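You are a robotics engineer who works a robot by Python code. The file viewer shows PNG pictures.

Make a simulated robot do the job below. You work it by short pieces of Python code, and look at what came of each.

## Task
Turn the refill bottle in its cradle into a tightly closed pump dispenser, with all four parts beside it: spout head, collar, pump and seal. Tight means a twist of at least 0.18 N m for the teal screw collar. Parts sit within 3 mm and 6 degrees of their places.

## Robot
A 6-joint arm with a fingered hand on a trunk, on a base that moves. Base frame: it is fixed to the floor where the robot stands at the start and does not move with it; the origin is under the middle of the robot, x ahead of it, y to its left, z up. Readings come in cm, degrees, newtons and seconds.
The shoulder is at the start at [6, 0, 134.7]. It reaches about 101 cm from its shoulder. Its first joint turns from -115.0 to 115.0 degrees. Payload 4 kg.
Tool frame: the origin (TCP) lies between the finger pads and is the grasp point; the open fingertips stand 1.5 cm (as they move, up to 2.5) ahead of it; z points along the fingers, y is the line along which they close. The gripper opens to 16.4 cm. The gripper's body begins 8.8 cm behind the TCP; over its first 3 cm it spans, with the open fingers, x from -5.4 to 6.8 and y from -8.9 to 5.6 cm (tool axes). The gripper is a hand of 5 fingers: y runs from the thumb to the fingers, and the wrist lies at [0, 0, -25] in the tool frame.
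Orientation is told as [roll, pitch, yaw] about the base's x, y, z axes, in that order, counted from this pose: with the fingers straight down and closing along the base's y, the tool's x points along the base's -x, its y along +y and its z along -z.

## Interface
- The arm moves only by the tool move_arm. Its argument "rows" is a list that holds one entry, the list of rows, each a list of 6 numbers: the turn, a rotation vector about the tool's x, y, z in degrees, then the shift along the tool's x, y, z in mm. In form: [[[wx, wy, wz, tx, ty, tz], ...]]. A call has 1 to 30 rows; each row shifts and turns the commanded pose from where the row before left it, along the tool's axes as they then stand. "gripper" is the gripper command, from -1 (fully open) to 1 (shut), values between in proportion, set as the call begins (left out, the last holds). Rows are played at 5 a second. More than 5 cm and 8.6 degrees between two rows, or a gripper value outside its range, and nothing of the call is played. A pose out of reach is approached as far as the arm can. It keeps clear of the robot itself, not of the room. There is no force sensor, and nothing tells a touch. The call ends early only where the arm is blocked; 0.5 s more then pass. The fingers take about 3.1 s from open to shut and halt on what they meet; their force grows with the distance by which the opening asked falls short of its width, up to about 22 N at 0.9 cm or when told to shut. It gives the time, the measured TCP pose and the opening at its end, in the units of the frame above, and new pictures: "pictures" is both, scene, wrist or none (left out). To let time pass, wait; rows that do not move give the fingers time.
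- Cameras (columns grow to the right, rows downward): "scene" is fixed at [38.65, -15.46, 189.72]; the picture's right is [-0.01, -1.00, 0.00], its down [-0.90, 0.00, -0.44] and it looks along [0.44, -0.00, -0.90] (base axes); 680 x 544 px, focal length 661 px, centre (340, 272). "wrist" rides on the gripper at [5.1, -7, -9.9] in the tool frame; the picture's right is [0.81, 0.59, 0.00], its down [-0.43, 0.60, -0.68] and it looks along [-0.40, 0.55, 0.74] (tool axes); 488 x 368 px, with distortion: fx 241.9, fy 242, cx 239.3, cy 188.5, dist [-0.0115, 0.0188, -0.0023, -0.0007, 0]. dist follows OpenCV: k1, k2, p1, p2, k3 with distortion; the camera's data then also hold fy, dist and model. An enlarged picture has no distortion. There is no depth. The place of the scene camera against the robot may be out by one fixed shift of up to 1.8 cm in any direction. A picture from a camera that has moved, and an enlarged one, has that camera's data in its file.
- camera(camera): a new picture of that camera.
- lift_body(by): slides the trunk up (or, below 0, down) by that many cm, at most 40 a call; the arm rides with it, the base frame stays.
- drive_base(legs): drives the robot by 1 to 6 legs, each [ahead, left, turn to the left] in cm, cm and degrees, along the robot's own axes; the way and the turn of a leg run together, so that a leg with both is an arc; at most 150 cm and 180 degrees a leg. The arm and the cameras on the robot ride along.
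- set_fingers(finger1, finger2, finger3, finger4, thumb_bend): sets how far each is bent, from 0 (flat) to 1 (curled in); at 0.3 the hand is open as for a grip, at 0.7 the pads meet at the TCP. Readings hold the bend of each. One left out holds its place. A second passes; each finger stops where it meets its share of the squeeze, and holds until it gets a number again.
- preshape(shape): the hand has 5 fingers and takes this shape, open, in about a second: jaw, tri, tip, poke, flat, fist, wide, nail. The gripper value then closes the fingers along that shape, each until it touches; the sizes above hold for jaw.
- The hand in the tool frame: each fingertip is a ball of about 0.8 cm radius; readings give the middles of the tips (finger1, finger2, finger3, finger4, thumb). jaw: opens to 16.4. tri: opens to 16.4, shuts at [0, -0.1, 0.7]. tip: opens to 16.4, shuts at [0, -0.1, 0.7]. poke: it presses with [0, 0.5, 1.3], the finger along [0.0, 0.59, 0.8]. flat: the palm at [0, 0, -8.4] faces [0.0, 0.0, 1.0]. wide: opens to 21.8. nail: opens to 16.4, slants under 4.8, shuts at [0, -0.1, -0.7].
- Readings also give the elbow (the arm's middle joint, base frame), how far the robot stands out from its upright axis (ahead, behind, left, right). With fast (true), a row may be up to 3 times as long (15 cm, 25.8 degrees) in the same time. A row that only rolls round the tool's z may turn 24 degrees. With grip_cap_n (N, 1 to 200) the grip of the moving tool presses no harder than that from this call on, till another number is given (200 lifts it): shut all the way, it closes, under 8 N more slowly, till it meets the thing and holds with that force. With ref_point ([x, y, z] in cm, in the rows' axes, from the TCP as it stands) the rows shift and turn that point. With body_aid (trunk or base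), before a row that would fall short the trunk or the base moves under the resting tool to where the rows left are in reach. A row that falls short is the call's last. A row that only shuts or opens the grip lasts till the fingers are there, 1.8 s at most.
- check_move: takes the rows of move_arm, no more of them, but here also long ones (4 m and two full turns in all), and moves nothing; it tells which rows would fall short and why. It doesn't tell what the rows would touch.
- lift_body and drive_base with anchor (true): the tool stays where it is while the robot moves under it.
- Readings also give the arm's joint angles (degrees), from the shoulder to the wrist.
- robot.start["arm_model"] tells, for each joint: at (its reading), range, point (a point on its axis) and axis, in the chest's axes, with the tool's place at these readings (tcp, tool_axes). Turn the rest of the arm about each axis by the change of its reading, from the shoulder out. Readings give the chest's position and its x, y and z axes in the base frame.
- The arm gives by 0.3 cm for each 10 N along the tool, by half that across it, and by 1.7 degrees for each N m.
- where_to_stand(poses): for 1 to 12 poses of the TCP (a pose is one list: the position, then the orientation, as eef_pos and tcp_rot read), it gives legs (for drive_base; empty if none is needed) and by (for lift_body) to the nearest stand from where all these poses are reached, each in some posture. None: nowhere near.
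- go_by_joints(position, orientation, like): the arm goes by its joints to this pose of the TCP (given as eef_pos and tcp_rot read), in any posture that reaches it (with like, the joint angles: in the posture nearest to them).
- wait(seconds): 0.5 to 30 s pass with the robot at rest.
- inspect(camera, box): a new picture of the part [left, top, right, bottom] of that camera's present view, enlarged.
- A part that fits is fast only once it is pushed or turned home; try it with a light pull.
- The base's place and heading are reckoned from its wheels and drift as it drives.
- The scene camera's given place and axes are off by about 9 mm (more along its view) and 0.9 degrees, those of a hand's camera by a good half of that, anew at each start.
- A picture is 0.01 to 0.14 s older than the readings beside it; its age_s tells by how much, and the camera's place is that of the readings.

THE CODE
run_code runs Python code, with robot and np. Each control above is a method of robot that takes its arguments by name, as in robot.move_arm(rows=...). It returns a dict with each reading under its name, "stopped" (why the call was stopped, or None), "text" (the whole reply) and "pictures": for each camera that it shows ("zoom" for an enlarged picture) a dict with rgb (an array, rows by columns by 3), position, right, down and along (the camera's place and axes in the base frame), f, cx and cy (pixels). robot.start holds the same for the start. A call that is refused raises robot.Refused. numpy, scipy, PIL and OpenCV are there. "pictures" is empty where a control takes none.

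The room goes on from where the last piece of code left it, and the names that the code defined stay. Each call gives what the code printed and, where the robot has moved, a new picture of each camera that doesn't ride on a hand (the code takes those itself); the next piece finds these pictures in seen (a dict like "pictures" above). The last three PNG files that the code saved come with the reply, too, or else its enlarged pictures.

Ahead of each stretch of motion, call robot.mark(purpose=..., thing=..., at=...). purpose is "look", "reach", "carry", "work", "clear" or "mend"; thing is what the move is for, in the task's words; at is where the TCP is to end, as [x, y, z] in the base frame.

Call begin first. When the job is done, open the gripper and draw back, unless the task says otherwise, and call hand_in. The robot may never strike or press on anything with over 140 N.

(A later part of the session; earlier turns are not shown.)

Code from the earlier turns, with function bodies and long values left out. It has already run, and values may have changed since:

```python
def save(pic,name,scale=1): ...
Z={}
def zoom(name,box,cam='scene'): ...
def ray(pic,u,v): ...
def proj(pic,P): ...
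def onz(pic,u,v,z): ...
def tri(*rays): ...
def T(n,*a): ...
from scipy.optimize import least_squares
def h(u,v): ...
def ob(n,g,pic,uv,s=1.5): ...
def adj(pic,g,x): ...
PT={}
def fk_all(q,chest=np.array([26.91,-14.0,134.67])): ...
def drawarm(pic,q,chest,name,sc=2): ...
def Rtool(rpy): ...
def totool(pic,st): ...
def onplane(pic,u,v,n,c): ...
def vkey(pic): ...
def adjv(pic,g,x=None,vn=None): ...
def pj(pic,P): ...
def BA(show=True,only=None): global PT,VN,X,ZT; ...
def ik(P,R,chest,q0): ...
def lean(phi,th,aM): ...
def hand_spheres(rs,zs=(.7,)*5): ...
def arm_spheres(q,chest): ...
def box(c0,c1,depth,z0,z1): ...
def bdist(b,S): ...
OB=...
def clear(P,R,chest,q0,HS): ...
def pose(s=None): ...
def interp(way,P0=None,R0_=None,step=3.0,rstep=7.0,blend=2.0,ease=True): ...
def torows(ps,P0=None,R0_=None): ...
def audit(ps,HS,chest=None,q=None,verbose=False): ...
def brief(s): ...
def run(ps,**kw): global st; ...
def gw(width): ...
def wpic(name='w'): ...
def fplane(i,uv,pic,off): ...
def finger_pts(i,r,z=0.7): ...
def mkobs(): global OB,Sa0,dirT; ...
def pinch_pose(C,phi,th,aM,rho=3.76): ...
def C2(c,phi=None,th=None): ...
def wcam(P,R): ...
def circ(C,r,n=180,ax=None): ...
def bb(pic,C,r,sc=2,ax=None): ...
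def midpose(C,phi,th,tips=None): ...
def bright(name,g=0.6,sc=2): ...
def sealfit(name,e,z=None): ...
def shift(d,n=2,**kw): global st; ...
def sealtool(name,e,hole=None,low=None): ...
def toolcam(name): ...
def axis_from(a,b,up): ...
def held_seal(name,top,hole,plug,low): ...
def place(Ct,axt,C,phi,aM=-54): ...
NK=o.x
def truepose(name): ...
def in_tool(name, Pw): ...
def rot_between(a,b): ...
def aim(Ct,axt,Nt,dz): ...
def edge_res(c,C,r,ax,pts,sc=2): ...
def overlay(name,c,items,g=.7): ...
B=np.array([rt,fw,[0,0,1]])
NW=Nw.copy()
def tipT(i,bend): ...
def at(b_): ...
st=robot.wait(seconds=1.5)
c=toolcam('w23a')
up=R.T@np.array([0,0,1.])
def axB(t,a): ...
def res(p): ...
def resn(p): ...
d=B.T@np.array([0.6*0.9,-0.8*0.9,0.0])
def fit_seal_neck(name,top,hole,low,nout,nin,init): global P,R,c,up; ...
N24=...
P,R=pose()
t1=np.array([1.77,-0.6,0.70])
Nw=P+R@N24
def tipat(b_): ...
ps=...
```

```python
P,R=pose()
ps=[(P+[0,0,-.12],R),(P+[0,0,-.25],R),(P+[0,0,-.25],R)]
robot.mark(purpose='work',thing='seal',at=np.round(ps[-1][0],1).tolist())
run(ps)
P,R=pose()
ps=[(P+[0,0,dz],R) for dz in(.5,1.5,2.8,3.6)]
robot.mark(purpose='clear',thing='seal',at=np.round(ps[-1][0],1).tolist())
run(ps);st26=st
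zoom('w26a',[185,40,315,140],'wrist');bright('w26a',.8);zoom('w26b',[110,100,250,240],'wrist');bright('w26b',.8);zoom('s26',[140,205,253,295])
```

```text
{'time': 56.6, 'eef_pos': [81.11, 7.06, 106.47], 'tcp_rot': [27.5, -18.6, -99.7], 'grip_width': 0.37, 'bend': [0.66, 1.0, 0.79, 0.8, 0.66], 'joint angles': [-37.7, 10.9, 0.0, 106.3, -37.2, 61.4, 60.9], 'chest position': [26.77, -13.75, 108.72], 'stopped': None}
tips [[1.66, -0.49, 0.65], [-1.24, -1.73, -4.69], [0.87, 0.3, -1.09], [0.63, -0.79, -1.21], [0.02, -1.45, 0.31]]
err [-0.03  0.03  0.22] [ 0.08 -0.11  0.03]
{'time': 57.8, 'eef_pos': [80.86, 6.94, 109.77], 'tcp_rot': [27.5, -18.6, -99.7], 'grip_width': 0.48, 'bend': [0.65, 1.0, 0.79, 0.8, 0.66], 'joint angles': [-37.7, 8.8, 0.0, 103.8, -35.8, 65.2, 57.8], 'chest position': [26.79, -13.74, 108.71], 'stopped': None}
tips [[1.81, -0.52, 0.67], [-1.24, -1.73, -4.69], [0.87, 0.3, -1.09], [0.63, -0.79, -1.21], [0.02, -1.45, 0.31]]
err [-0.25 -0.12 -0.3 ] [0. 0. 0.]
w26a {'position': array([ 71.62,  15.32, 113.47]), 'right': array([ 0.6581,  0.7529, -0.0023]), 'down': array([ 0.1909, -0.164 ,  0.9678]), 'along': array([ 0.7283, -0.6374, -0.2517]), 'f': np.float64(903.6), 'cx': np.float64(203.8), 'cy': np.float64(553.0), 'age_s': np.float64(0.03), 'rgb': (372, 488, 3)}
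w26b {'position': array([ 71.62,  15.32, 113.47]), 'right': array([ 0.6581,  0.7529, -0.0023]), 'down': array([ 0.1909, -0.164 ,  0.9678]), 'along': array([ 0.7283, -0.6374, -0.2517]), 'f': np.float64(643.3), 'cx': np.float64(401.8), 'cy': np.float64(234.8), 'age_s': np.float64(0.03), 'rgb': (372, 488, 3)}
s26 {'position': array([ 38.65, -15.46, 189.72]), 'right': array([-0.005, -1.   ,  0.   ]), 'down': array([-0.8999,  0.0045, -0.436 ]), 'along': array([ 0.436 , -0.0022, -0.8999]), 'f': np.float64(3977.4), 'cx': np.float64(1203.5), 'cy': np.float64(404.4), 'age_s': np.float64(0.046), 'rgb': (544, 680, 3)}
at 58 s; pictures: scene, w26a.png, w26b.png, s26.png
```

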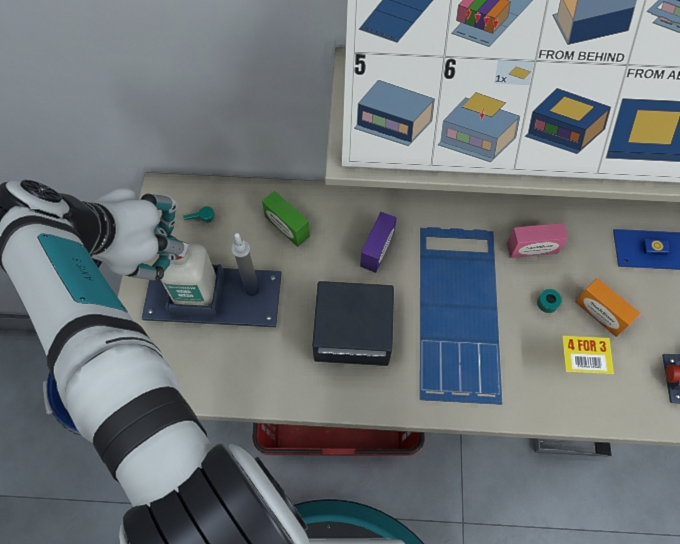

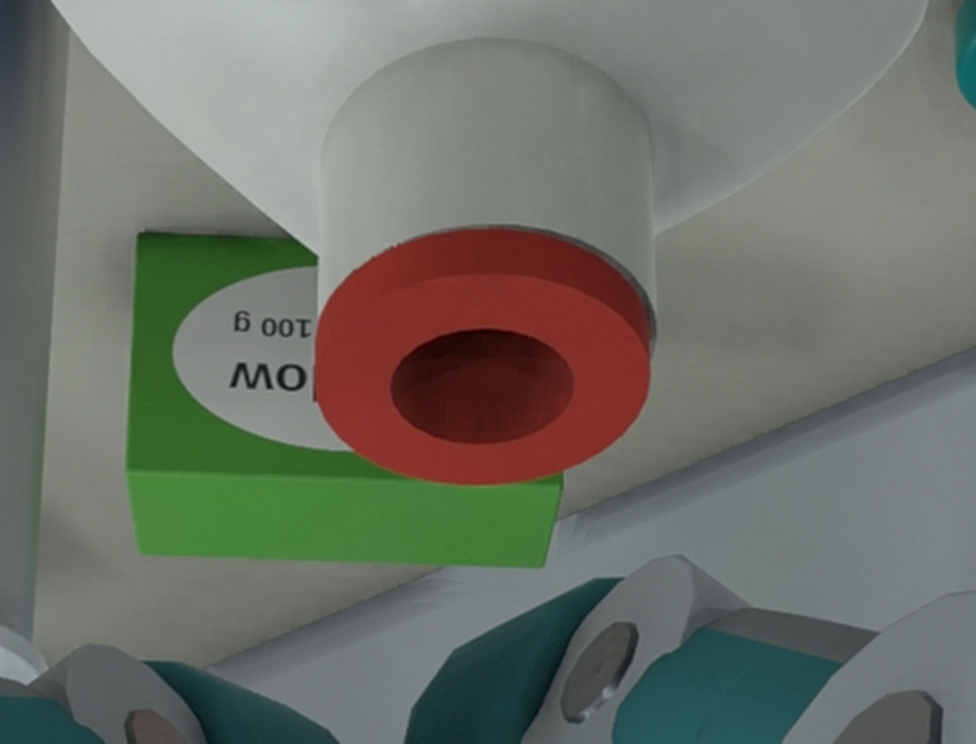

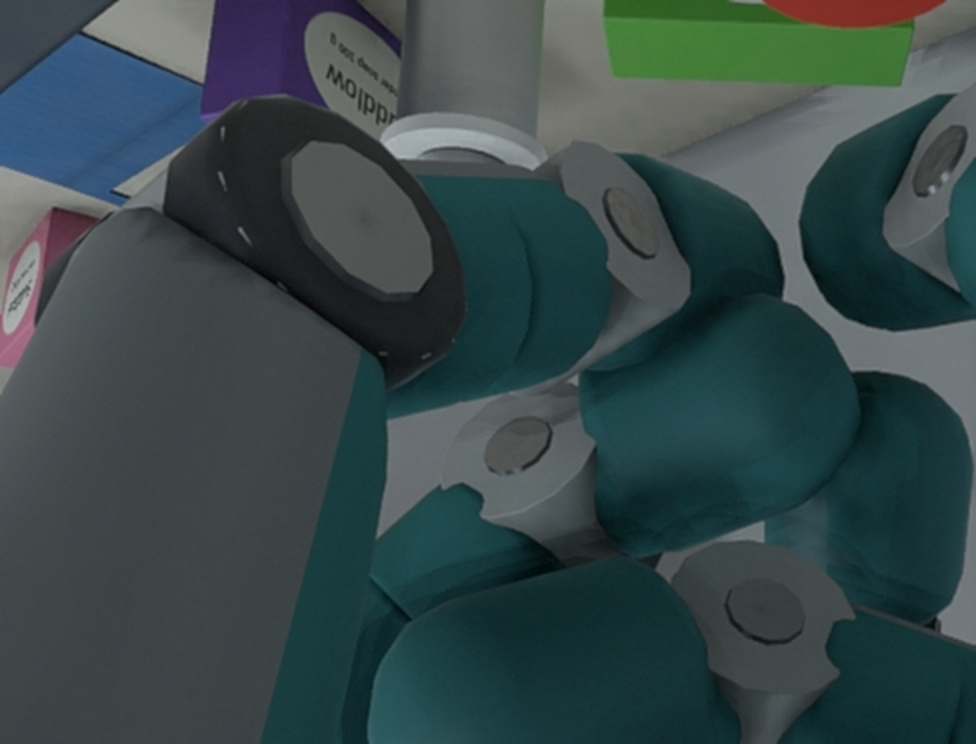

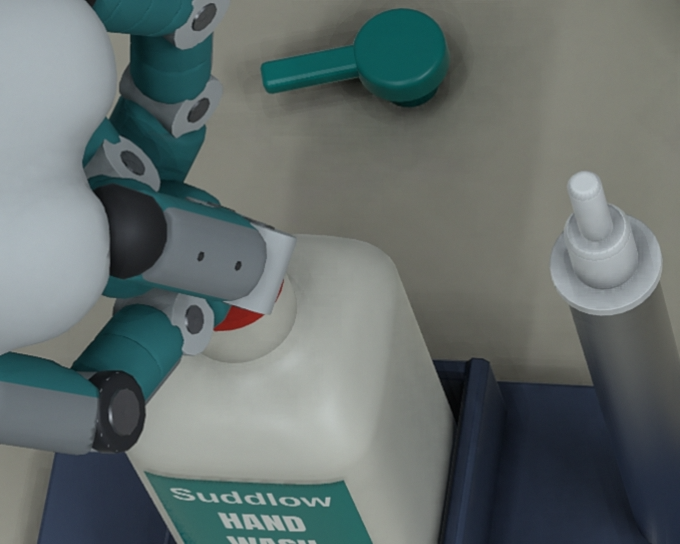

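```python
ob('sealN','w',Z['w26a'],h(482,383),1.0)
tipP=PT['tip'];Sa=adjv(Z['a'],'s')
def z_on_axis(pic,uv,xy):
    o,d=ray(pic,*uv);t=((np.array(xy)-o[:2])@d[:2])/(d[:2]@d[:2]);return (o+t*d)
print('flange',z_on_axis(Sa,(545,170),tipP[:2]),'bodytop',z_on_axis(Sa,(538,141),tipP[:2]))
Wa=adjv(Z['w20a'],'w');print([np.round(z_on_axis(Wa,h(*uv),tipP[:2]),2) for uv in[(50,712),(57,563),(70,452)]])
def vert(camaz):  # tool straight down, camera toward this base azimuth
    return lean(camaz,0,-54)
RV=vert(140)
HSj=hand_spheres([2.9]*5)
OB['pump']=box([82.1,-1.25],[82.1,-2.1],.85,ZT,107.56)
ps=interp([([81.3,3,110.6],lean(140,18,-54)),([82.4,-1.7,110.6],RV)],step=1.6,rstep=4);audit(ps,HSj)
```

```text
flange [ 82.53762997  -1.68420347 103.76161267] bodytop [ 82.54592723  -1.71066106 105.22711024]
[array([ 82.57,  -1.66, 107.28]), array([ 82.5 ,  -1.7 , 105.09]), array([ 82.54,  -1.67, 103.37])]
10 rows; clear {'shelf': 5.31, 'pump': 1.95, 'bottle': 5.22} qmin [-37.   7.   0.  93. -34.  64.  18.] qmax [-14.  12.   0. 104.   0.  75.  56.] qend [-14.  12.   0.  93.   0.  75.  18.]
at 58 s; pictures: none, as the robot has not moved
```

```python
robot.mark(purpose='reach',thing='pump',at=np.round(ps[-1][0],1).tolist())
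run(ps,gripper=gw(4.2),grip_cap_n=10);st27=st
wpic('w27');zoom('w27a',[170,70,310,200],'wrist');bright('w27a',.9);zoom('s27',[140,205,253,295])
```

```text
{'time': 60.2, 'eef_pos': [82.62, -1.56, 110.67], 'tcp_rot': [0.4, 0.1, -94.1], 'grip_width': 4.07, 'bend': [0.6, 0.6, 0.6, 0.6, 0.6], 'joint angles': [-13.5, 11.5, 0.0, 93.5, 0.1, 74.5, 17.7], 'chest position': [26.9, -13.76, 108.75], 'stopped': None}
tips [[2.65, -0.92, 0.79], [1.69, 2.28, 0.67], [-1.71, 2.32, 0.67], [-2.7, -0.92, 0.68], [-0.05, -2.92, 0.7]]
err [0.22 0.14 0.07] [ 0.07 -0.41 -0.1 ]
w27a {'position': array([ 75.96,   3.76, 120.65]), 'right': array([0.643 , 0.7659, 0.0068]), 'down': array([ 0.5575, -0.474 ,  0.6815]), 'along': array([ 0.5252, -0.4345, -0.7317]), 'f': np.float64(694.1), 'cx': np.float64(241.8), 'cy': np.float64(339.2), 'age_s': np.float64(0.015), 'rgb': (372, 488, 3)}
s27 {'position': array([ 38.65, -15.46, 189.72]), 'right': array([-0.005, -1.   ,  0.   ]), 'down': array([-0.8999,  0.0045, -0.436 ]), 'along': array([ 0.436 , -0.0022, -0.8999]), 'f': np.float64(3977.4), 'cx': np.float64(1203.5), 'cy': np.float64(404.4), 'age_s': np.float64(0.03), 'rgb': (544, 680, 3)}
at 60 s; pictures: scene, w27.png, w27a.png, s27.png
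```

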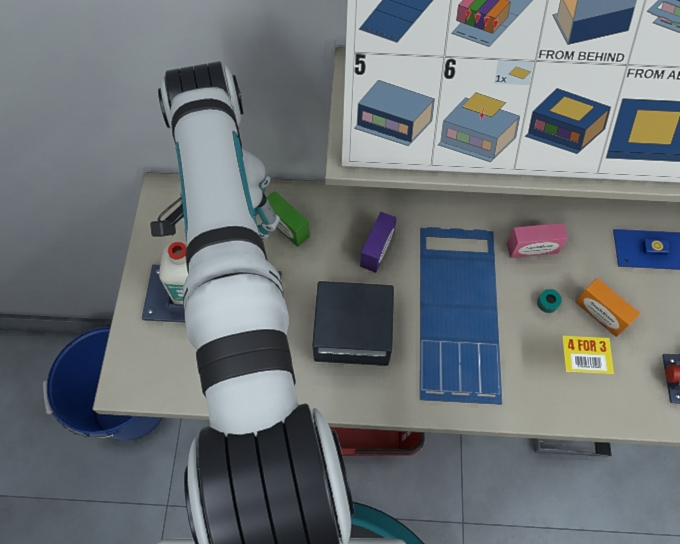

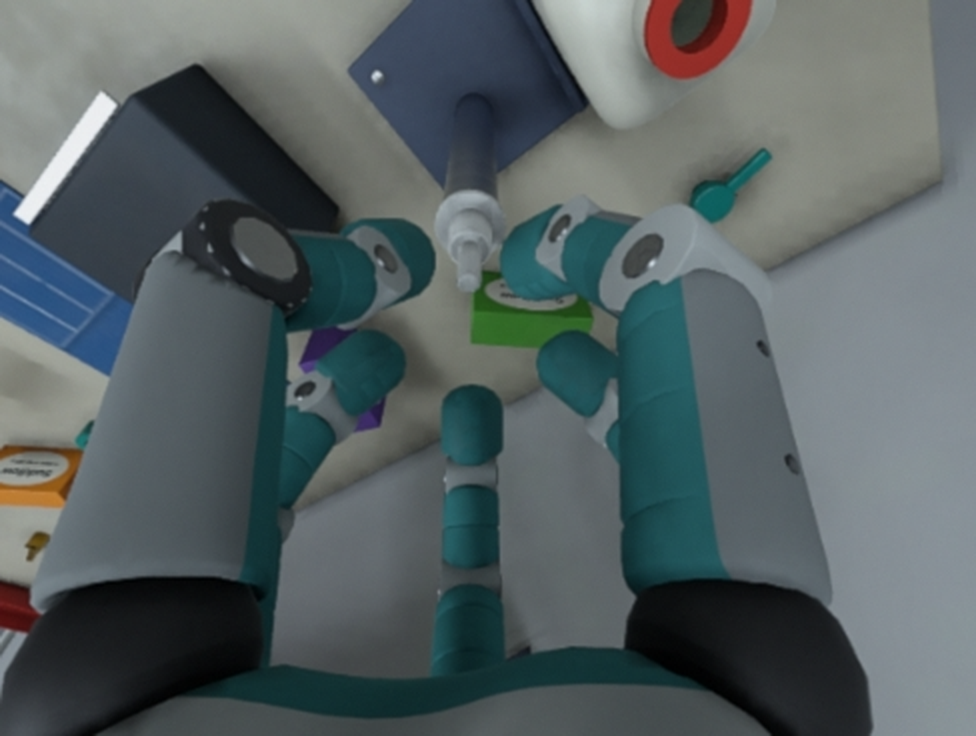

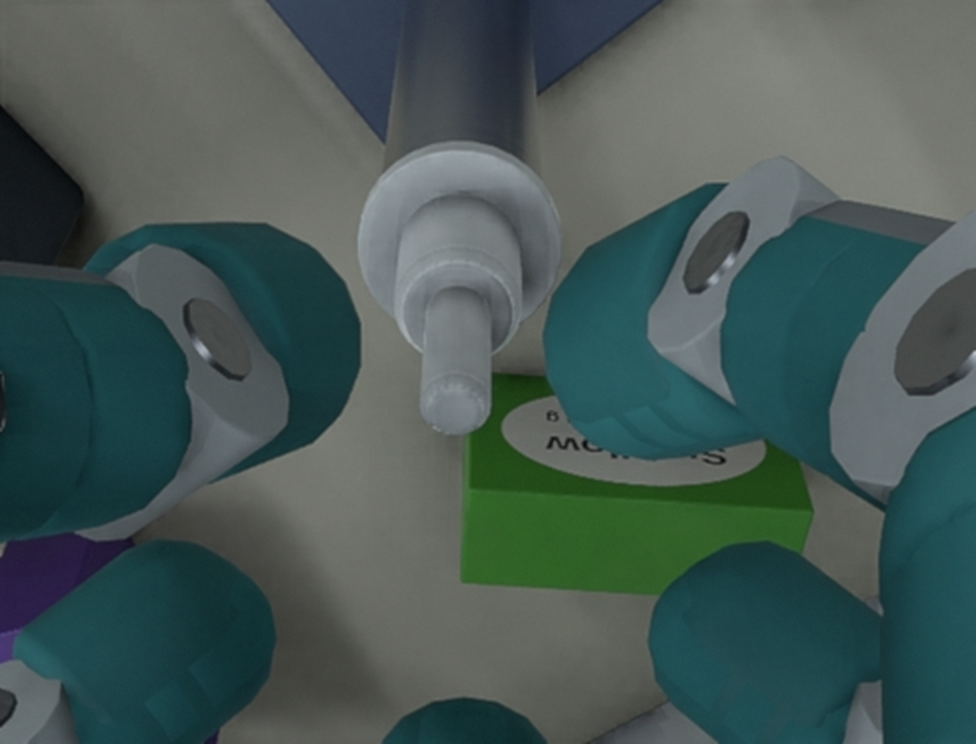

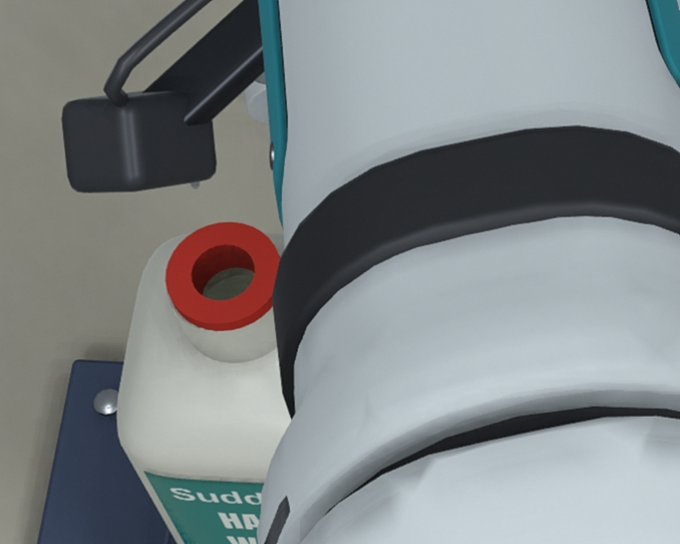

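```python
ob('sealN','s',Z['s27'],(223.5,272.5),1.0);ob('tip','w',Z['w27a'],h(455,405),1.0);ob('spout','w',Z['w27'],h(714,203),.7);ob('scNR','w',Z['w27'],h(377,77),.7)
ob('flg','w',Z['w27a'],h(459.5,243),1.5);ob('flg','s',Z['a'],(545,168),1.5)
BA(only=['tip','sealN','neck','spout','flg','collar'])
c=toolcam('w27a');P,R=pose();up=R.T@np.array([0,0,1.])
Tt=in_tool('w27a',PT['tip']);Ft=in_tool('w27a',PT['flg']);print('tip,flange in tool',Tt,Ft,'world rel',R@Tt,R@Ft)
o=least_squares(lambda p:bb(c,p[:3],p[3],ax=up)[:3]-[358,561,149] if False else np.r_[bb(c,p[:3],p[3],ax=up)[:3]-[358,561,149],(p[:3]-Ft)/.1],np.r_[Ft,1.35]);print(o.x,o.fun)
```

```text
X [-0.95 -0.43 -0.71 -0.24  0.01 -0.47  0.29  0.12 -0.28 -0.39 -0.57 -0.01  0.12 -0.39  0.21] 
sd [0.26 0.29 0.23 0.12 0.16 0.12 0.09 0.12 0.1  0.11 0.15 0.11 0.15 0.23 0.16] table 88.12 0.13 cost 22.2
collar [ 80.47 -50.59  89.99] [0.1  0.1  0.22] [[0.0, 0.1], [-0.2, 0.2]]
neck [ 81.66   7.4  104.  ] [0.13 0.13 0.14] [[-0.1, -0.5], [-0.1, 0.4], [0.2, -0.1], [-0.4, -0.4]]
tip [ 82.36  -1.63 107.58] [0.11 0.11 0.14] [[0.2, -0.3], [0.4, 0.0], [-0.1, -0.3], [0.0, 0.3], [-0.1, -0.3]]
spout [96.53  7.05 89.92] [0.16 0.14 0.19] [[-0.2, 0.1], [-0.1, 0.9], [0.2, -0.9], [-0.0, 0.2], [-0.1, 0.3]]
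sealN [ 81.78   7.43 104.16] [0.14 0.12 0.15] [[0.0, 0.0], [0.0, 0.1]]
flg [ 82.37  -1.63 103.75] [0.12 0.11 0.2 ] [[0.5, 1.8], [-0.3, 1.7]]
tip,flange in tool [ 0.11146332 -0.46077376  3.21560375] [ 0.10934984 -0.48212115  7.05202838] world rel [-0.42882084  0.14811958 -3.21854273] [-0.42307091  0.15230162 -7.05502075]
[ 0.08199797 -0.46434887  7.03693584  1.33500514] [ 0.02873712 -0.01351419 -0.04073443 -0.27351869  0.17772287 -0.15092543]
at 60 s; pictures: none, as the robot has not moved
```

```python
P,R=pose();Fw=P+R@Ft
ps=interp([(Fw+[0,0,4.5],RV),(Fw+[0,0,1.78],RV)],step=1.2)
robot.mark(purpose='reach',thing='pump',at=np.round(ps[-1][0],1).tolist())
run(ps);st28=st
zoom('w28a',[170,95,310,225],'wrist');bright('w28a',.9)
c=toolcam('w28a');print((pj(c,[[0,0,1.78],[0,0,.3],[0,0,1.78-3.83]])+.5)*2)
```

```text
{'time': 61.7, 'eef_pos': [82.15, -1.41, 105.36], 'tcp_rot': [-0.1, -0.1, -94.1], 'grip_width': 4.07, 'bend': [0.6, 0.6, 0.6, 0.6, 0.6], 'joint angles': [-13.7, 13.3, 0.0, 98.8, 0.1, 67.9, 17.9], 'chest position': [26.91, -13.75, 108.75], 'stopped': None}
tips [[2.65, -0.92, 0.79], [1.69, 2.28, 0.67], [-1.71, 2.32, 0.67], [-2.7, -0.92, 0.68], [-0.05, -2.92, 0.7]]
err [-0.05 -0.   -0.03] [-0.09  0.11 -0.1 ]
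w28a {'position': array([ 75.87,   4.11, 115.32]), 'right': array([ 0.6438,  0.7652, -0.0005]), 'down': array([ 0.5637, -0.4739,  0.6766]), 'along': array([ 0.5175, -0.4358, -0.7364]), 'f': np.float64(692.8), 'cx': np.float64(241.8), 'cy': np.float64(267.3), 'age_s': np.float64(0.032), 'rgb': (372, 488, 3)}
[[470.18615603 369.89971893]
 [467.9223704  459.31046232]
 [463.48469716 634.5813267 ]]
at 62 s; pictures: scene, w28a.png
```

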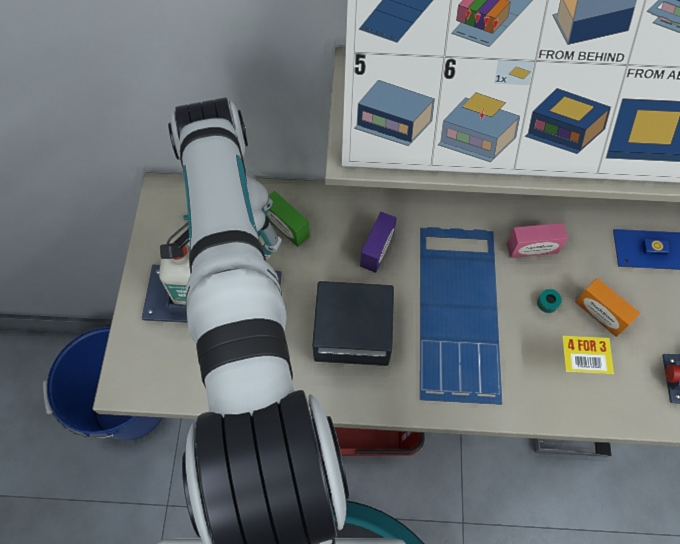

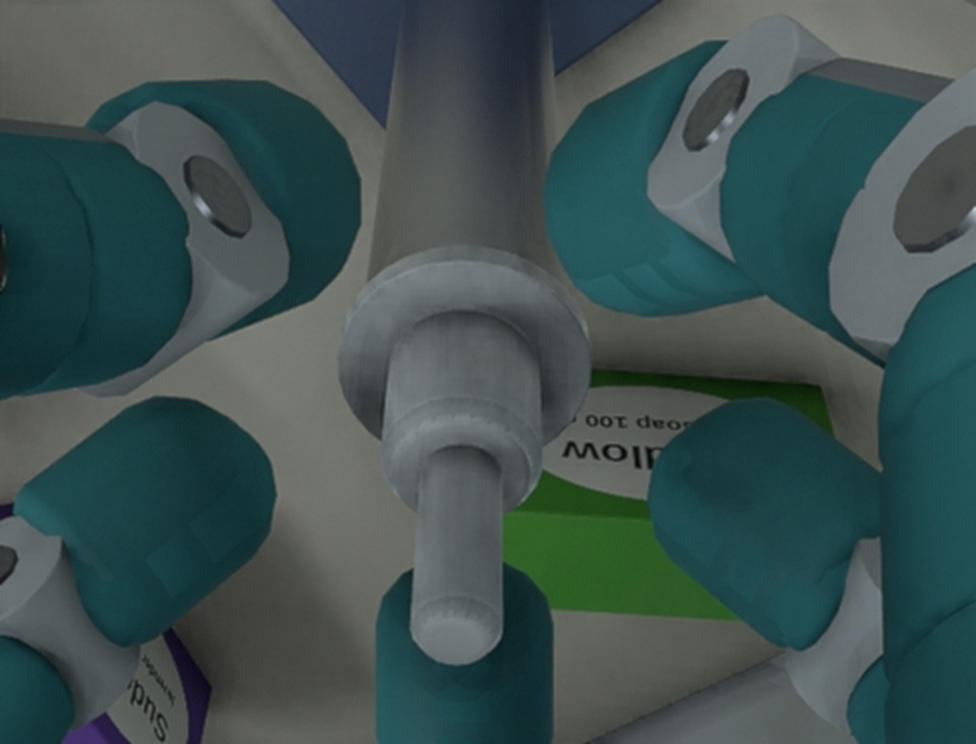

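```python
st=robot.move_arm(rows=[[[0,0,0,0,0,0]]*3],gripper=gw(0.6),grip_cap_n=10);brief(st);st29=st
zoom('w29a',[170,95,310,225],'wrist');bright('w29a',.9)
```

```text
{'time': 63.3, 'eef_pos': [82.14, -1.41, 105.37], 'tcp_rot': [-0.1, -0.1, -94.1], 'grip_width': 1.2, 'bend': [0.67, 0.67, 0.67, 0.68, 0.67], 'joint angles': [-13.7, 13.3, 0.0, 98.8, 0.1, 67.9, 17.9], 'chest position': [26.9, -13.75, 108.75], 'stopped': None}
tips [[1.28, -0.38, 0.74], [0.87, 1.11, 0.61], [-0.79, 1.17, 0.57], [-1.27, -0.37, 0.58], [-0.01, -1.32, 0.57]]
w29a {'position': array([ 75.86,   4.11, 115.33]), 'right': array([ 0.6438,  0.7652, -0.0005]), 'down': array([ 0.5637, -0.4739,  0.6765]), 'along': array([ 0.5175, -0.4358, -0.7365]), 'f': np.float64(692.8), 'cx': np.float64(241.8), 'cy': np.float64(267.3), 'age_s': np.float64(0.033), 'rgb': (372, 488, 3)}
at 63 s; pictures: scene, w29a.png
```

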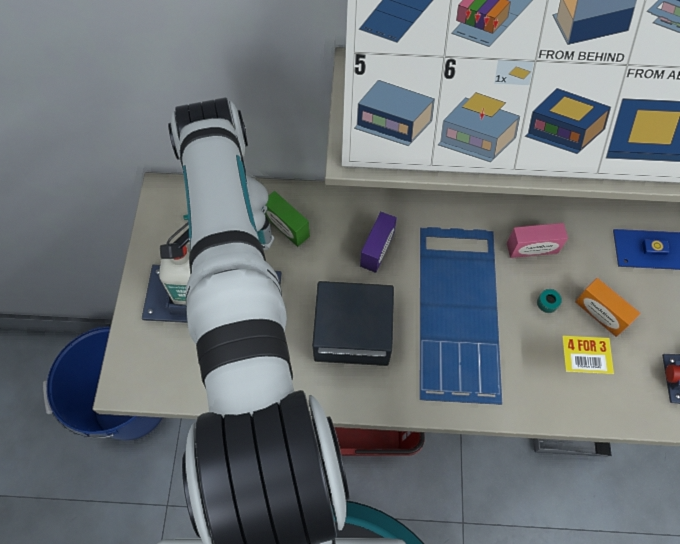

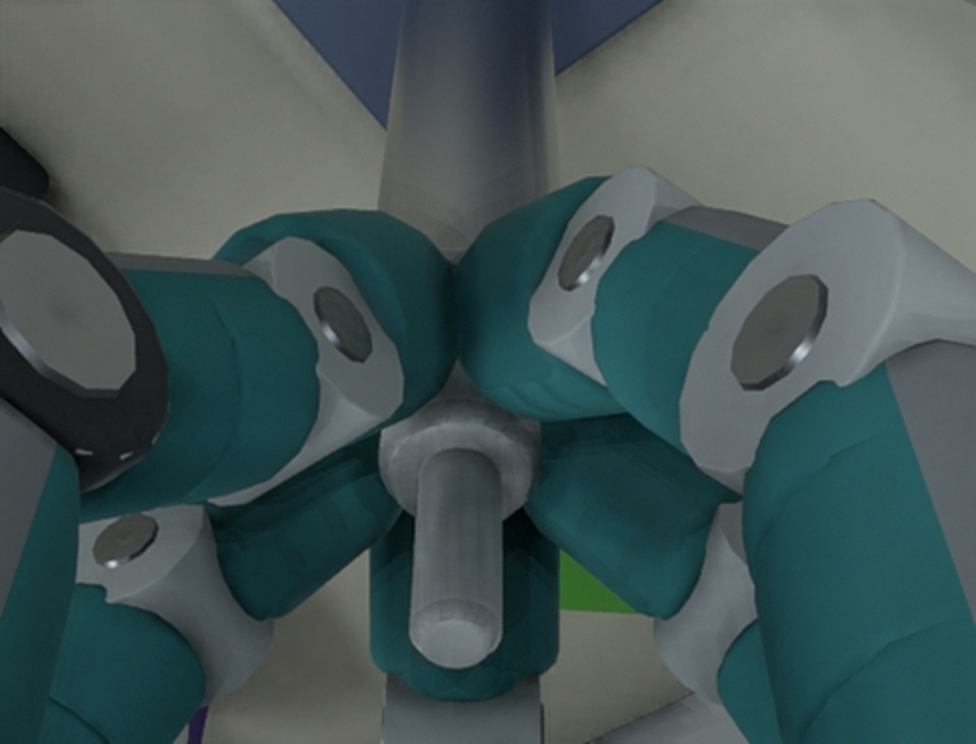

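```python
robot.mark(purpose='carry',thing='pump',at=(pose()[0]+[0,0,16.5]).round(1).tolist())
st=robot.lift_body(by=16.5);brief(st);st30=st
wpic('w30');zoom('w30a',[180,20,330,170],'wrist');bright('w30a',.9)
```

```text
{'time': 65.8, 'eef_pos': [82.39, -1.39, 121.89], 'tcp_rot': [-0.1, -0.1, -94.0], 'grip_width': 1.2, 'bend': [0.67, 0.67, 0.67, 0.68, 0.67], 'joint angles': [-13.8, 13.4, 0.0, 98.7, 0.1, 67.9, 17.9], 'chest position': [26.98, -13.66, 125.22], 'stopped': None}
tips [[1.28, -0.38, 0.74], [0.89, 1.14, 0.59], [-0.78, 1.07, 0.73], [-1.27, -0.37, 0.58], [-0.01, -1.32, 0.57]]
w30a {'position': array([ 75.78,   4.14, 131.78]), 'right': array([0.6432, 0.7658, 0.0002]), 'down': array([ 0.5646, -0.4744,  0.6753]), 'along': array([ 0.5173, -0.4342, -0.7375]), 'f': np.float64(603.1), 'cx': np.float64(204.6), 'cy': np.float64(418.3), 'age_s': np.float64(0.041), 'rgb': (372, 488, 3)}
at 66 s; pictures: scene, w30.png, w30a.png
```

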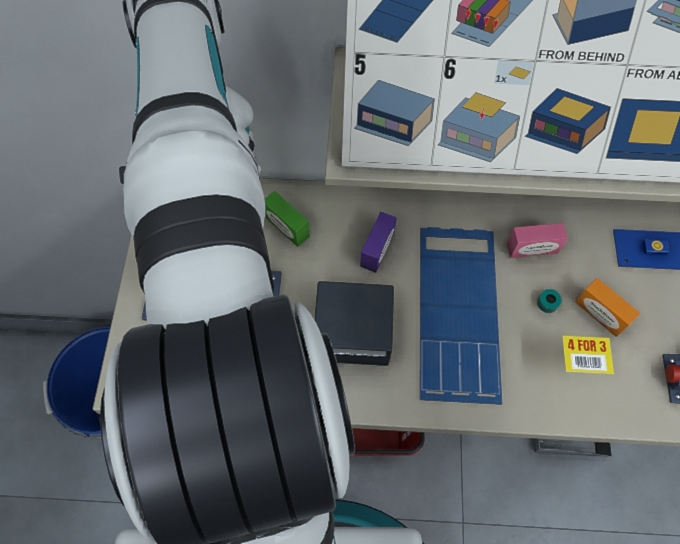

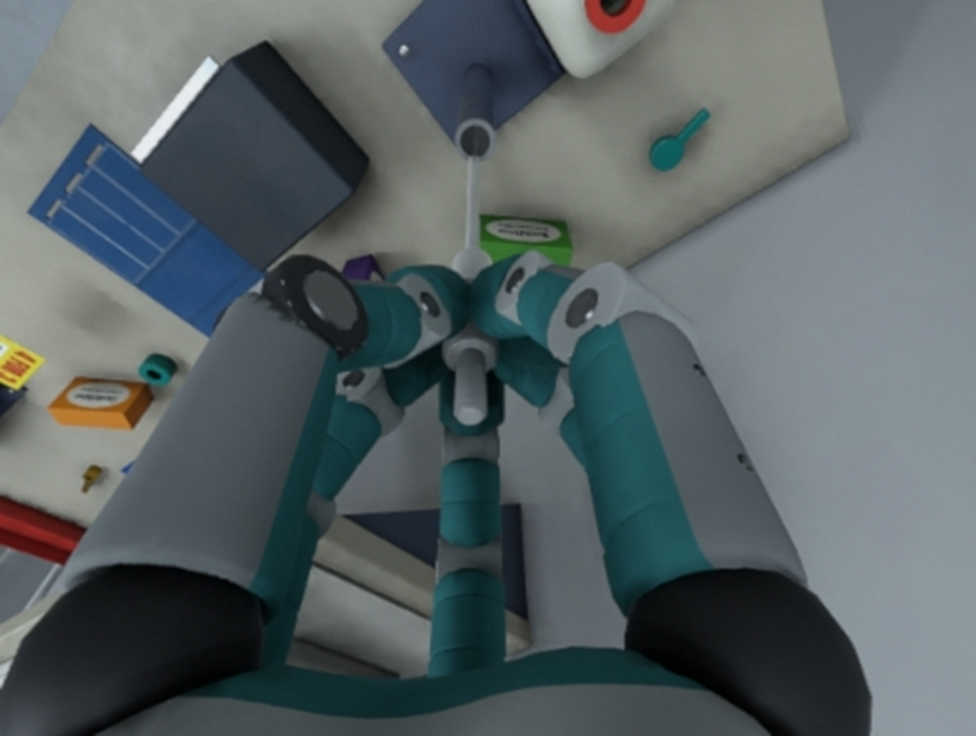

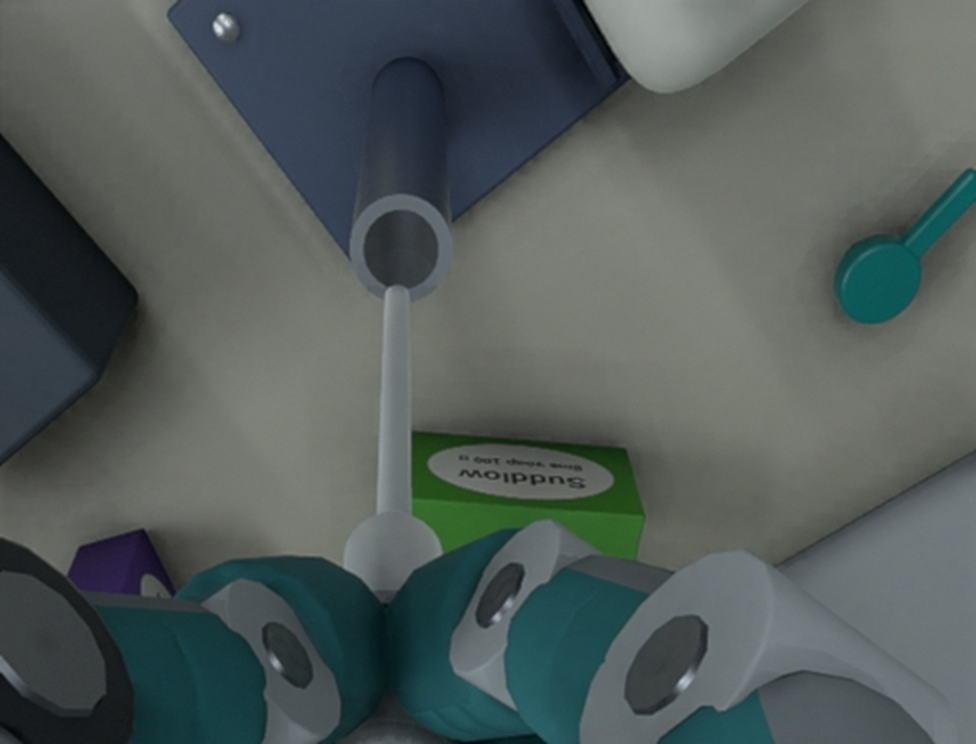

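```python
ob('spout','w',Z['w30a'],h(878,281),1.0);ob('scNR','w',Z['w30a'],h(226,26),1.0);ob('collar','w',Z['w30'],h(156,374),.7);ob('sealN','w',Z['w30'],h(614,2),1.5)
BA(only=['sealN','neck','spout','collar','flg'])
c=toolcam('w30a')
def on_tool_axis(c,uv,xy=(0,0)): return z_on_axis(c,h(*uv),np.array(xy,float))
E=on_tool_axis(c,(397,296));print('tube end',E,'radius',12.5/2/c['f']*((E-c['position'])@c['along']))
Lb=on_tool_axis(c,(393,558));print('lower body end',Lb,49.5/2/c['f']*((Lb-c['position'])@c['along']))
print('stem',on_tool_axis(toolcam('w29a'),(456,640)))
P,R=pose();print('end world',P+R@E,'holder',z_on_axis(adjv(Z['w30a'],'w'),h(401,248),PT['flg'][:2]))
```

```text
X [-0.94 -0.47 -0.65 -0.26 -0.03 -0.51  0.28  0.15 -0.32 -0.44 -0.52 -0.03  0.09 -0.43  0.21] 
sd [0.26 0.29 0.22 0.11 0.15 0.11 0.09 0.13 0.09 0.1  0.13 0.1  0.15 0.23 0.16] table 88.16 0.14 cost 25.3
collar [ 80.5  -50.57  89.96] [0.09 0.1  0.21] [[-0.1, 0.1], [-0.4, 0.1], [-0.3, 0.1]]
neck [ 81.61   7.43 104.07] [0.11 0.12 0.14] [[-0.1, -0.5], [-0.1, 0.3], [0.1, -0.2], [-0.3, -0.3]]
spout [96.45  7.09 90.02] [0.13 0.13 0.18] [[-0.2, 0.2], [0.1, 0.9], [0.4, -0.9], [-0.0, 0.1], [-0.2, 0.1], [0.2, 1.0]]
sealN [ 81.73   7.45 104.23] [0.12 0.12 0.14] [[0.0, 0.0], [0.2, -0.0], [1.6, -2.1]]
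flg [ 82.33  -1.6  103.81] [0.11 0.11 0.2 ] [[0.5, 1.7], [-0.3, 1.6]]
tube end [-0.1538098  -0.12530899 15.30812278] radius 0.2553730459172338
lower body end [-0.07987107 -0.06362597  4.90990348] 0.6998261640430126
stem [-0.04495562 -0.03543783 -2.17953019]
end world [ 82.22575092  -1.55948226 106.58241101] holder [ 82.34364874  -1.58289397 103.35436   ]
at 66 s; pictures: none, as the robot has not moved
```

```python
SN=np.array([81.68,7.44,104.35])
P,R=pose();g=SN+[0,0,1.0]-RV@E
ps=interp([(np.r_[P[:2]*.25+g[:2]*.75,P[2]-.2],RV),(g,RV)],step=1.8)
robot.mark(purpose='carry',thing='pump',at=np.round(g,1).tolist())
run(ps);st31=st
zoom('w31a',[195,45,280,110],'wrist');bright('w31a',.9);zoom('w31b',[170,95,310,225],'wrist');bright('w31b',.9)
```

```text
{'time': 67.7, 'eef_pos': [81.66, 7.54, 120.64], 'tcp_rot': [-0.1, -0.2, -94.1], 'grip_width': 1.2, 'bend': [0.67, 0.67, 0.67, 0.67, 0.67], 'joint angles': [-23.2, 17.5, 0.0, 95.0, 0.1, 67.5, 27.5], 'chest position': [26.98, -13.61, 125.22], 'stopped': None}
tips [[1.28, -0.38, 0.74], [0.89, 1.14, 0.59], [-0.79, 1.21, 0.73], [-1.34, -0.49, 0.73], [-0.01, -1.32, 0.57]]
err [-0.16 -0.04 -0.02] [-0.19  0.11 -0.1 ]
w31a {'position': array([ 75.25,  13.01, 130.45]), 'right': array([ 0.6435,  0.7654, -0.0015]), 'down': array([ 0.5642, -0.473 ,  0.6766]), 'along': array([ 0.5172, -0.4363, -0.7363]), 'f': np.float64(1388.4), 'cx': np.float64(254.0), 'cy': np.float64(821.4), 'age_s': np.float64(0.042), 'rgb': (372, 488, 3)}
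w31b {'position': array([ 75.25,  13.01, 130.45]), 'right': array([ 0.6435,  0.7654, -0.0015]), 'down': array([ 0.5642, -0.473 ,  0.6766]), 'along': array([ 0.5172, -0.4363, -0.7363]), 'f': np.float64(692.8), 'cx': np.float64(241.8), 'cy': np.float64(267.3), 'age_s': np.float64(0.042), 'rgb': (372, 488, 3)}
at 68 s; pictures: scene, w31a.png, w31b.png
```

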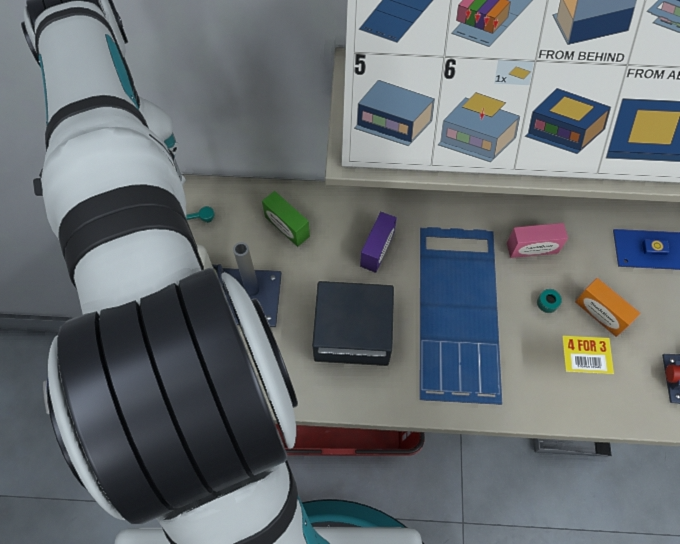

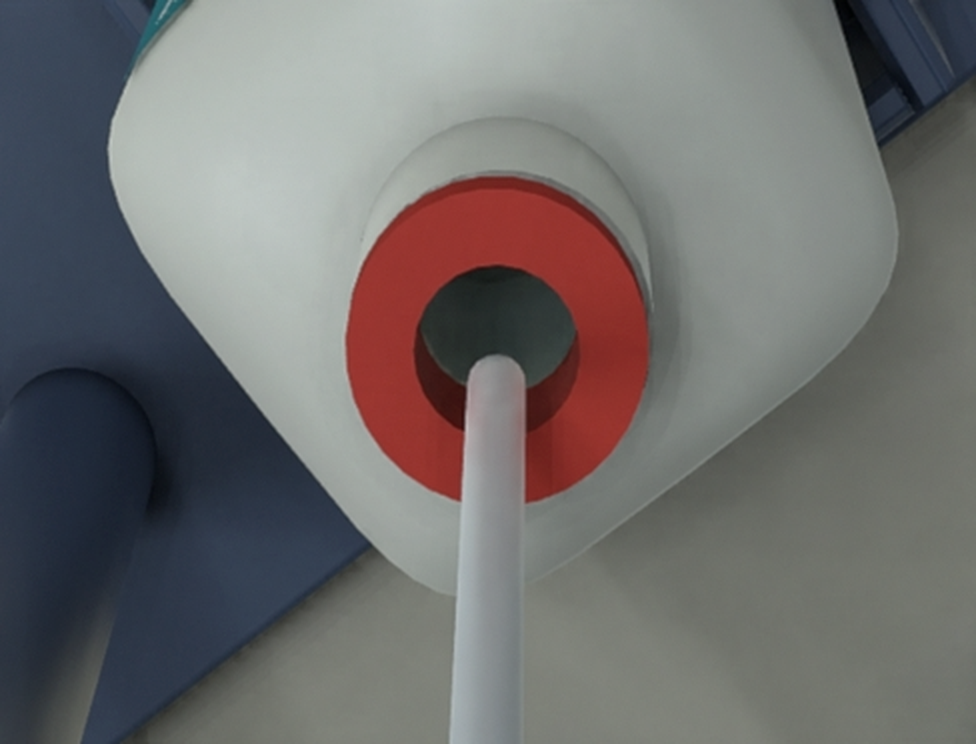

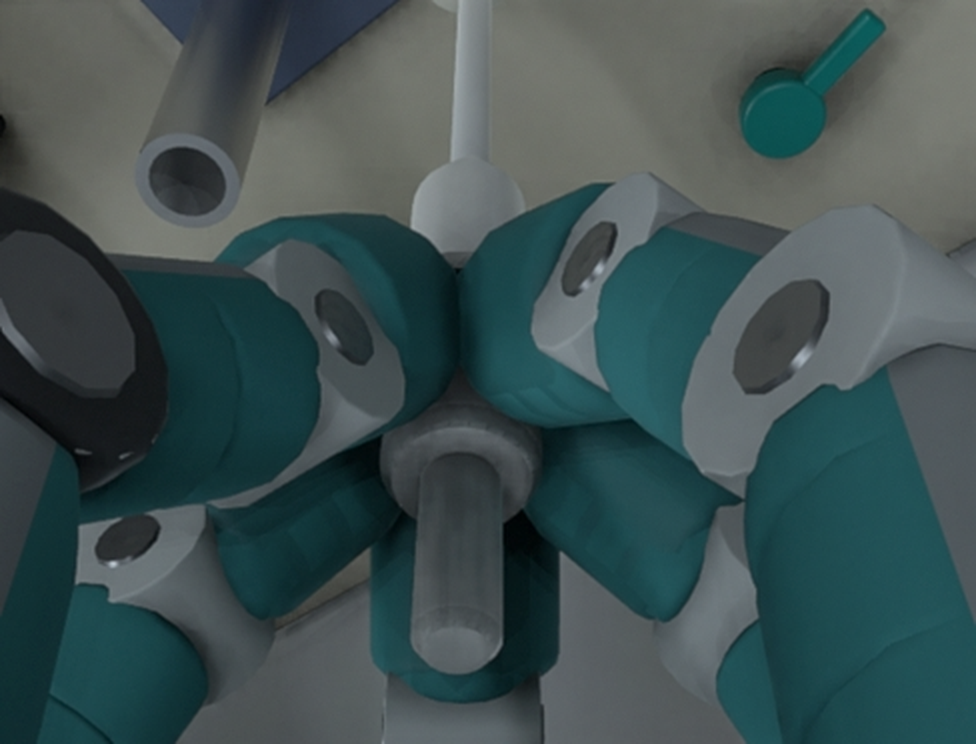

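```python
c=toolcam('w31a');P,R=pose();up=R.T@np.array([0,0,1.])
o=least_squares(lambda p:np.r_[bb(c,p,1.373,ax=up)[:3]-[346,649,190],bb(c,p,.751,ax=up)[:3]-[414,580,265]],[0,0,16.3]);St=o.x;print(St,o.fun,P+R@St)
Sw=P+R@St
g=Sw+[0,0,0.7]-RV@np.array([-.07,-.055,4.91])
ps=interp([(np.r_[(P[:2]+g[:2])/2,P[2]-2],RV,1.0),(g,RV,1.8)]);print(g-P)
robot.mark(purpose='carry',thing='pump',at=np.round(g,1).tolist())
run(ps);st32=st
zoom('w32a',[195,85,280,150],'wrist');bright('w32a',.9)
```

```text
[ 0.02433036 -0.11225182 16.14297285] [-0.1894194  -0.27031501 -0.56720819  0.42646914  0.03374739  0.577155  ] [ 81.5176437    7.51810357 104.49726108]
[ -0.08260732   0.04409644 -10.53273892]
{'time': 69.6, 'eef_pos': [81.62, 7.59, 110.24], 'tcp_rot': [-0.1, -0.1, -94.1], 'grip_width': 1.2, 'bend': [0.68, 0.67, 0.67, 0.67, 0.67], 'joint angles': [-23.3, 24.1, 0.0, 101.6, 0.2, 54.3, 27.5], 'chest position': [27.01, -13.61, 125.22], 'stopped': None}
tips [[1.34, -0.35, 0.57], [0.89, 1.14, 0.59], [-0.81, 1.19, 0.6], [-1.34, -0.49, 0.73], [-0.01, -1.32, 0.57]]
err [0.04 0.01 0.13] [-0.09  0.11 -0.1 ]
w32a {'position': array([ 75.01,  13.03, 120.23]), 'right': array([0.6436, 0.7653, 0.0001]), 'down': array([ 0.5641, -0.4744,  0.6759]), 'along': array([ 0.5173, -0.4349, -0.737 ]), 'f': np.float64(1388.4), 'cx': np.float64(254.0), 'cy': np.float64(593.0), 'age_s': np.float64(0.02), 'rgb': (372, 488, 3)}
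at 70 s; pictures: scene, w32a.png
```

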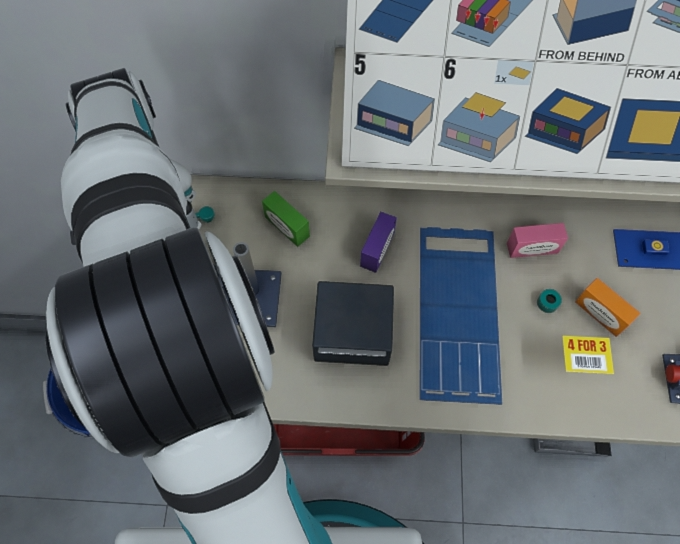

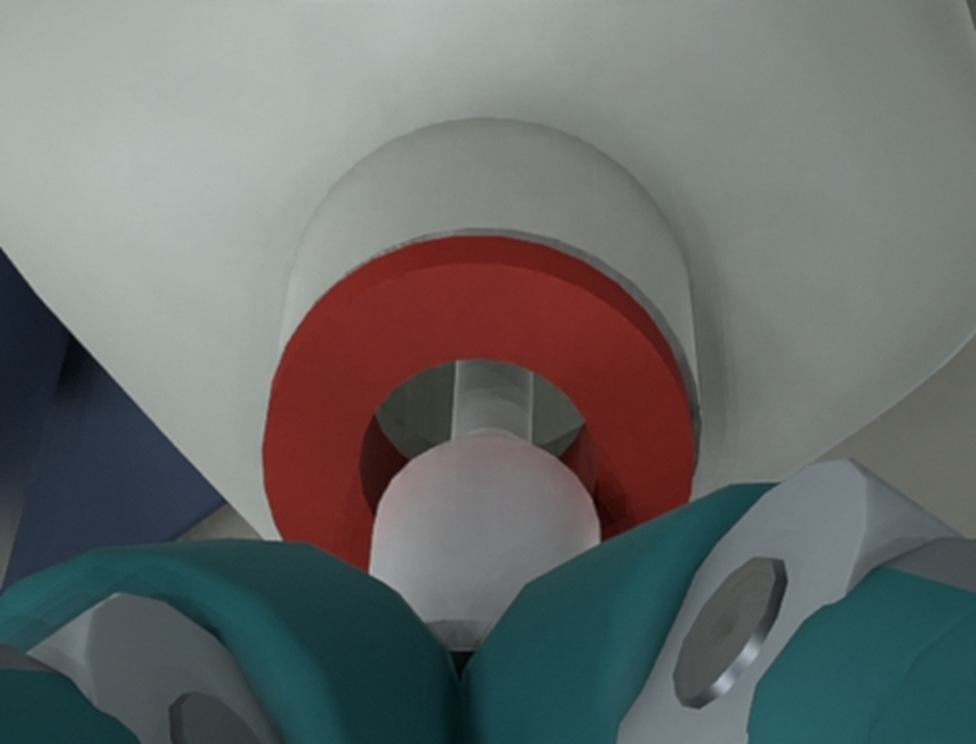

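```python
c=toolcam('w32a');P,R=pose();up=R.T@np.array([0,0,1.])
o=least_squares(lambda p:np.r_[bb(c,p,1.373,ax=up)[:3]-[262,694,262],bb(c,p,.751,ax=up)[:3]-[359,597,358]],[0,0,5.6]);St=o.x;print(St,o.fun,P+R@St)
print('seal on ray at predicted depth',z_on_axis(c,h(478,466),np.array([-.07,-.055])))
for zz in(4.7,4.8,4.9,5.0):
    o=least_squares(lambda p:bb(c,[p[0],p[1],zz],p[2],ax=up)[:3]-[371,600,430],[0,0,.7]);print(zz,np.round(o.x,3))
print('expected seal in tool from the commanded move',RV.T@(Sw-g))
```

```text
[-0.02390213 -0.07860232  5.7622992 ] [-0.34601433  0.3723697  -0.28468708  0.76841537 -0.79484507  0.29192494] [ 81.52913962   7.56246687 104.47789726]
seal on ray at predicted depth [-0.05343574 -0.04190997  5.88355159]
4.7 [ 0.108 -0.153  0.692]
4.8 [ 0.073 -0.108  0.696]
4.9 [ 0.038 -0.062  0.701]
5.0 [ 0.002 -0.017  0.705]
expected seal in tool from the commanded move [-0.07  -0.055  5.61 ]
at 70 s; pictures: none, as the robot has not moved
```

```python
P,R=pose();d=R@np.array([-.044,-.04,0])
ps=[(P+d+[0,0,dz],R) for dz in(-.3,-.6,-.9,-1.2,-1.5)]
robot.mark(purpose='carry',thing='pump',at=np.round(P+d+[0,0,-3.8],1).tolist())
run(ps);st33=st
zoom('w33a',[195,85,280,150],'wrist');bright('w33a',.9);zoom('w33b',[170,95,310,225],'wrist');bright('w33b',.9)
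```

```text
{'time': 71.0, 'eef_pos': [81.59, 7.56, 108.58], 'tcp_rot': [-0.1, -0.1, -94.1], 'grip_width': 1.2, 'bend': [0.68, 0.67, 0.67, 0.68, 0.67], 'joint angles': [-23.3, 25.3, 0.0, 102.3, 0.2, 52.4, 27.4], 'chest position': [26.99, -13.62, 125.22], 'stopped': None}
tips [[1.34, -0.35, 0.57], [0.89, 1.14, 0.59], [-0.81, 1.19, 0.6], [-1.24, -0.29, 0.63], [-0.01, -1.32, 0.57]]
err [ 0.01  0.01 -0.16] [0. 0. 0.]
w33a {'position': array([ 75.08,  13.  , 118.56]), 'right': array([0.6435, 0.7654, 0.001 ]), 'down': array([ 0.564 , -0.4751,  0.6755]), 'along': array([ 0.5175, -0.4341, -0.7374]), 'f': np.float64(1388.4), 'cx': np.float64(254.0), 'cy': np.float64(593.0), 'age_s': np.float64(0.02), 'rgb': (372, 488, 3)}
w33b {'position': array([ 75.08,  13.  , 118.56]), 'right': array([0.6435, 0.7654, 0.001 ]), 'down': array([ 0.564 , -0.4751,  0.6755]), 'along': array([ 0.5175, -0.4341, -0.7374]), 'f': np.float64(692.8), 'cx': np.float64(241.8), 'cy': np.float64(267.3), 'age_s': np.float64(0.02), 'rgb': (372, 488, 3)}
at 71 s; pictures: scene, w33a.png, w33b.png
```

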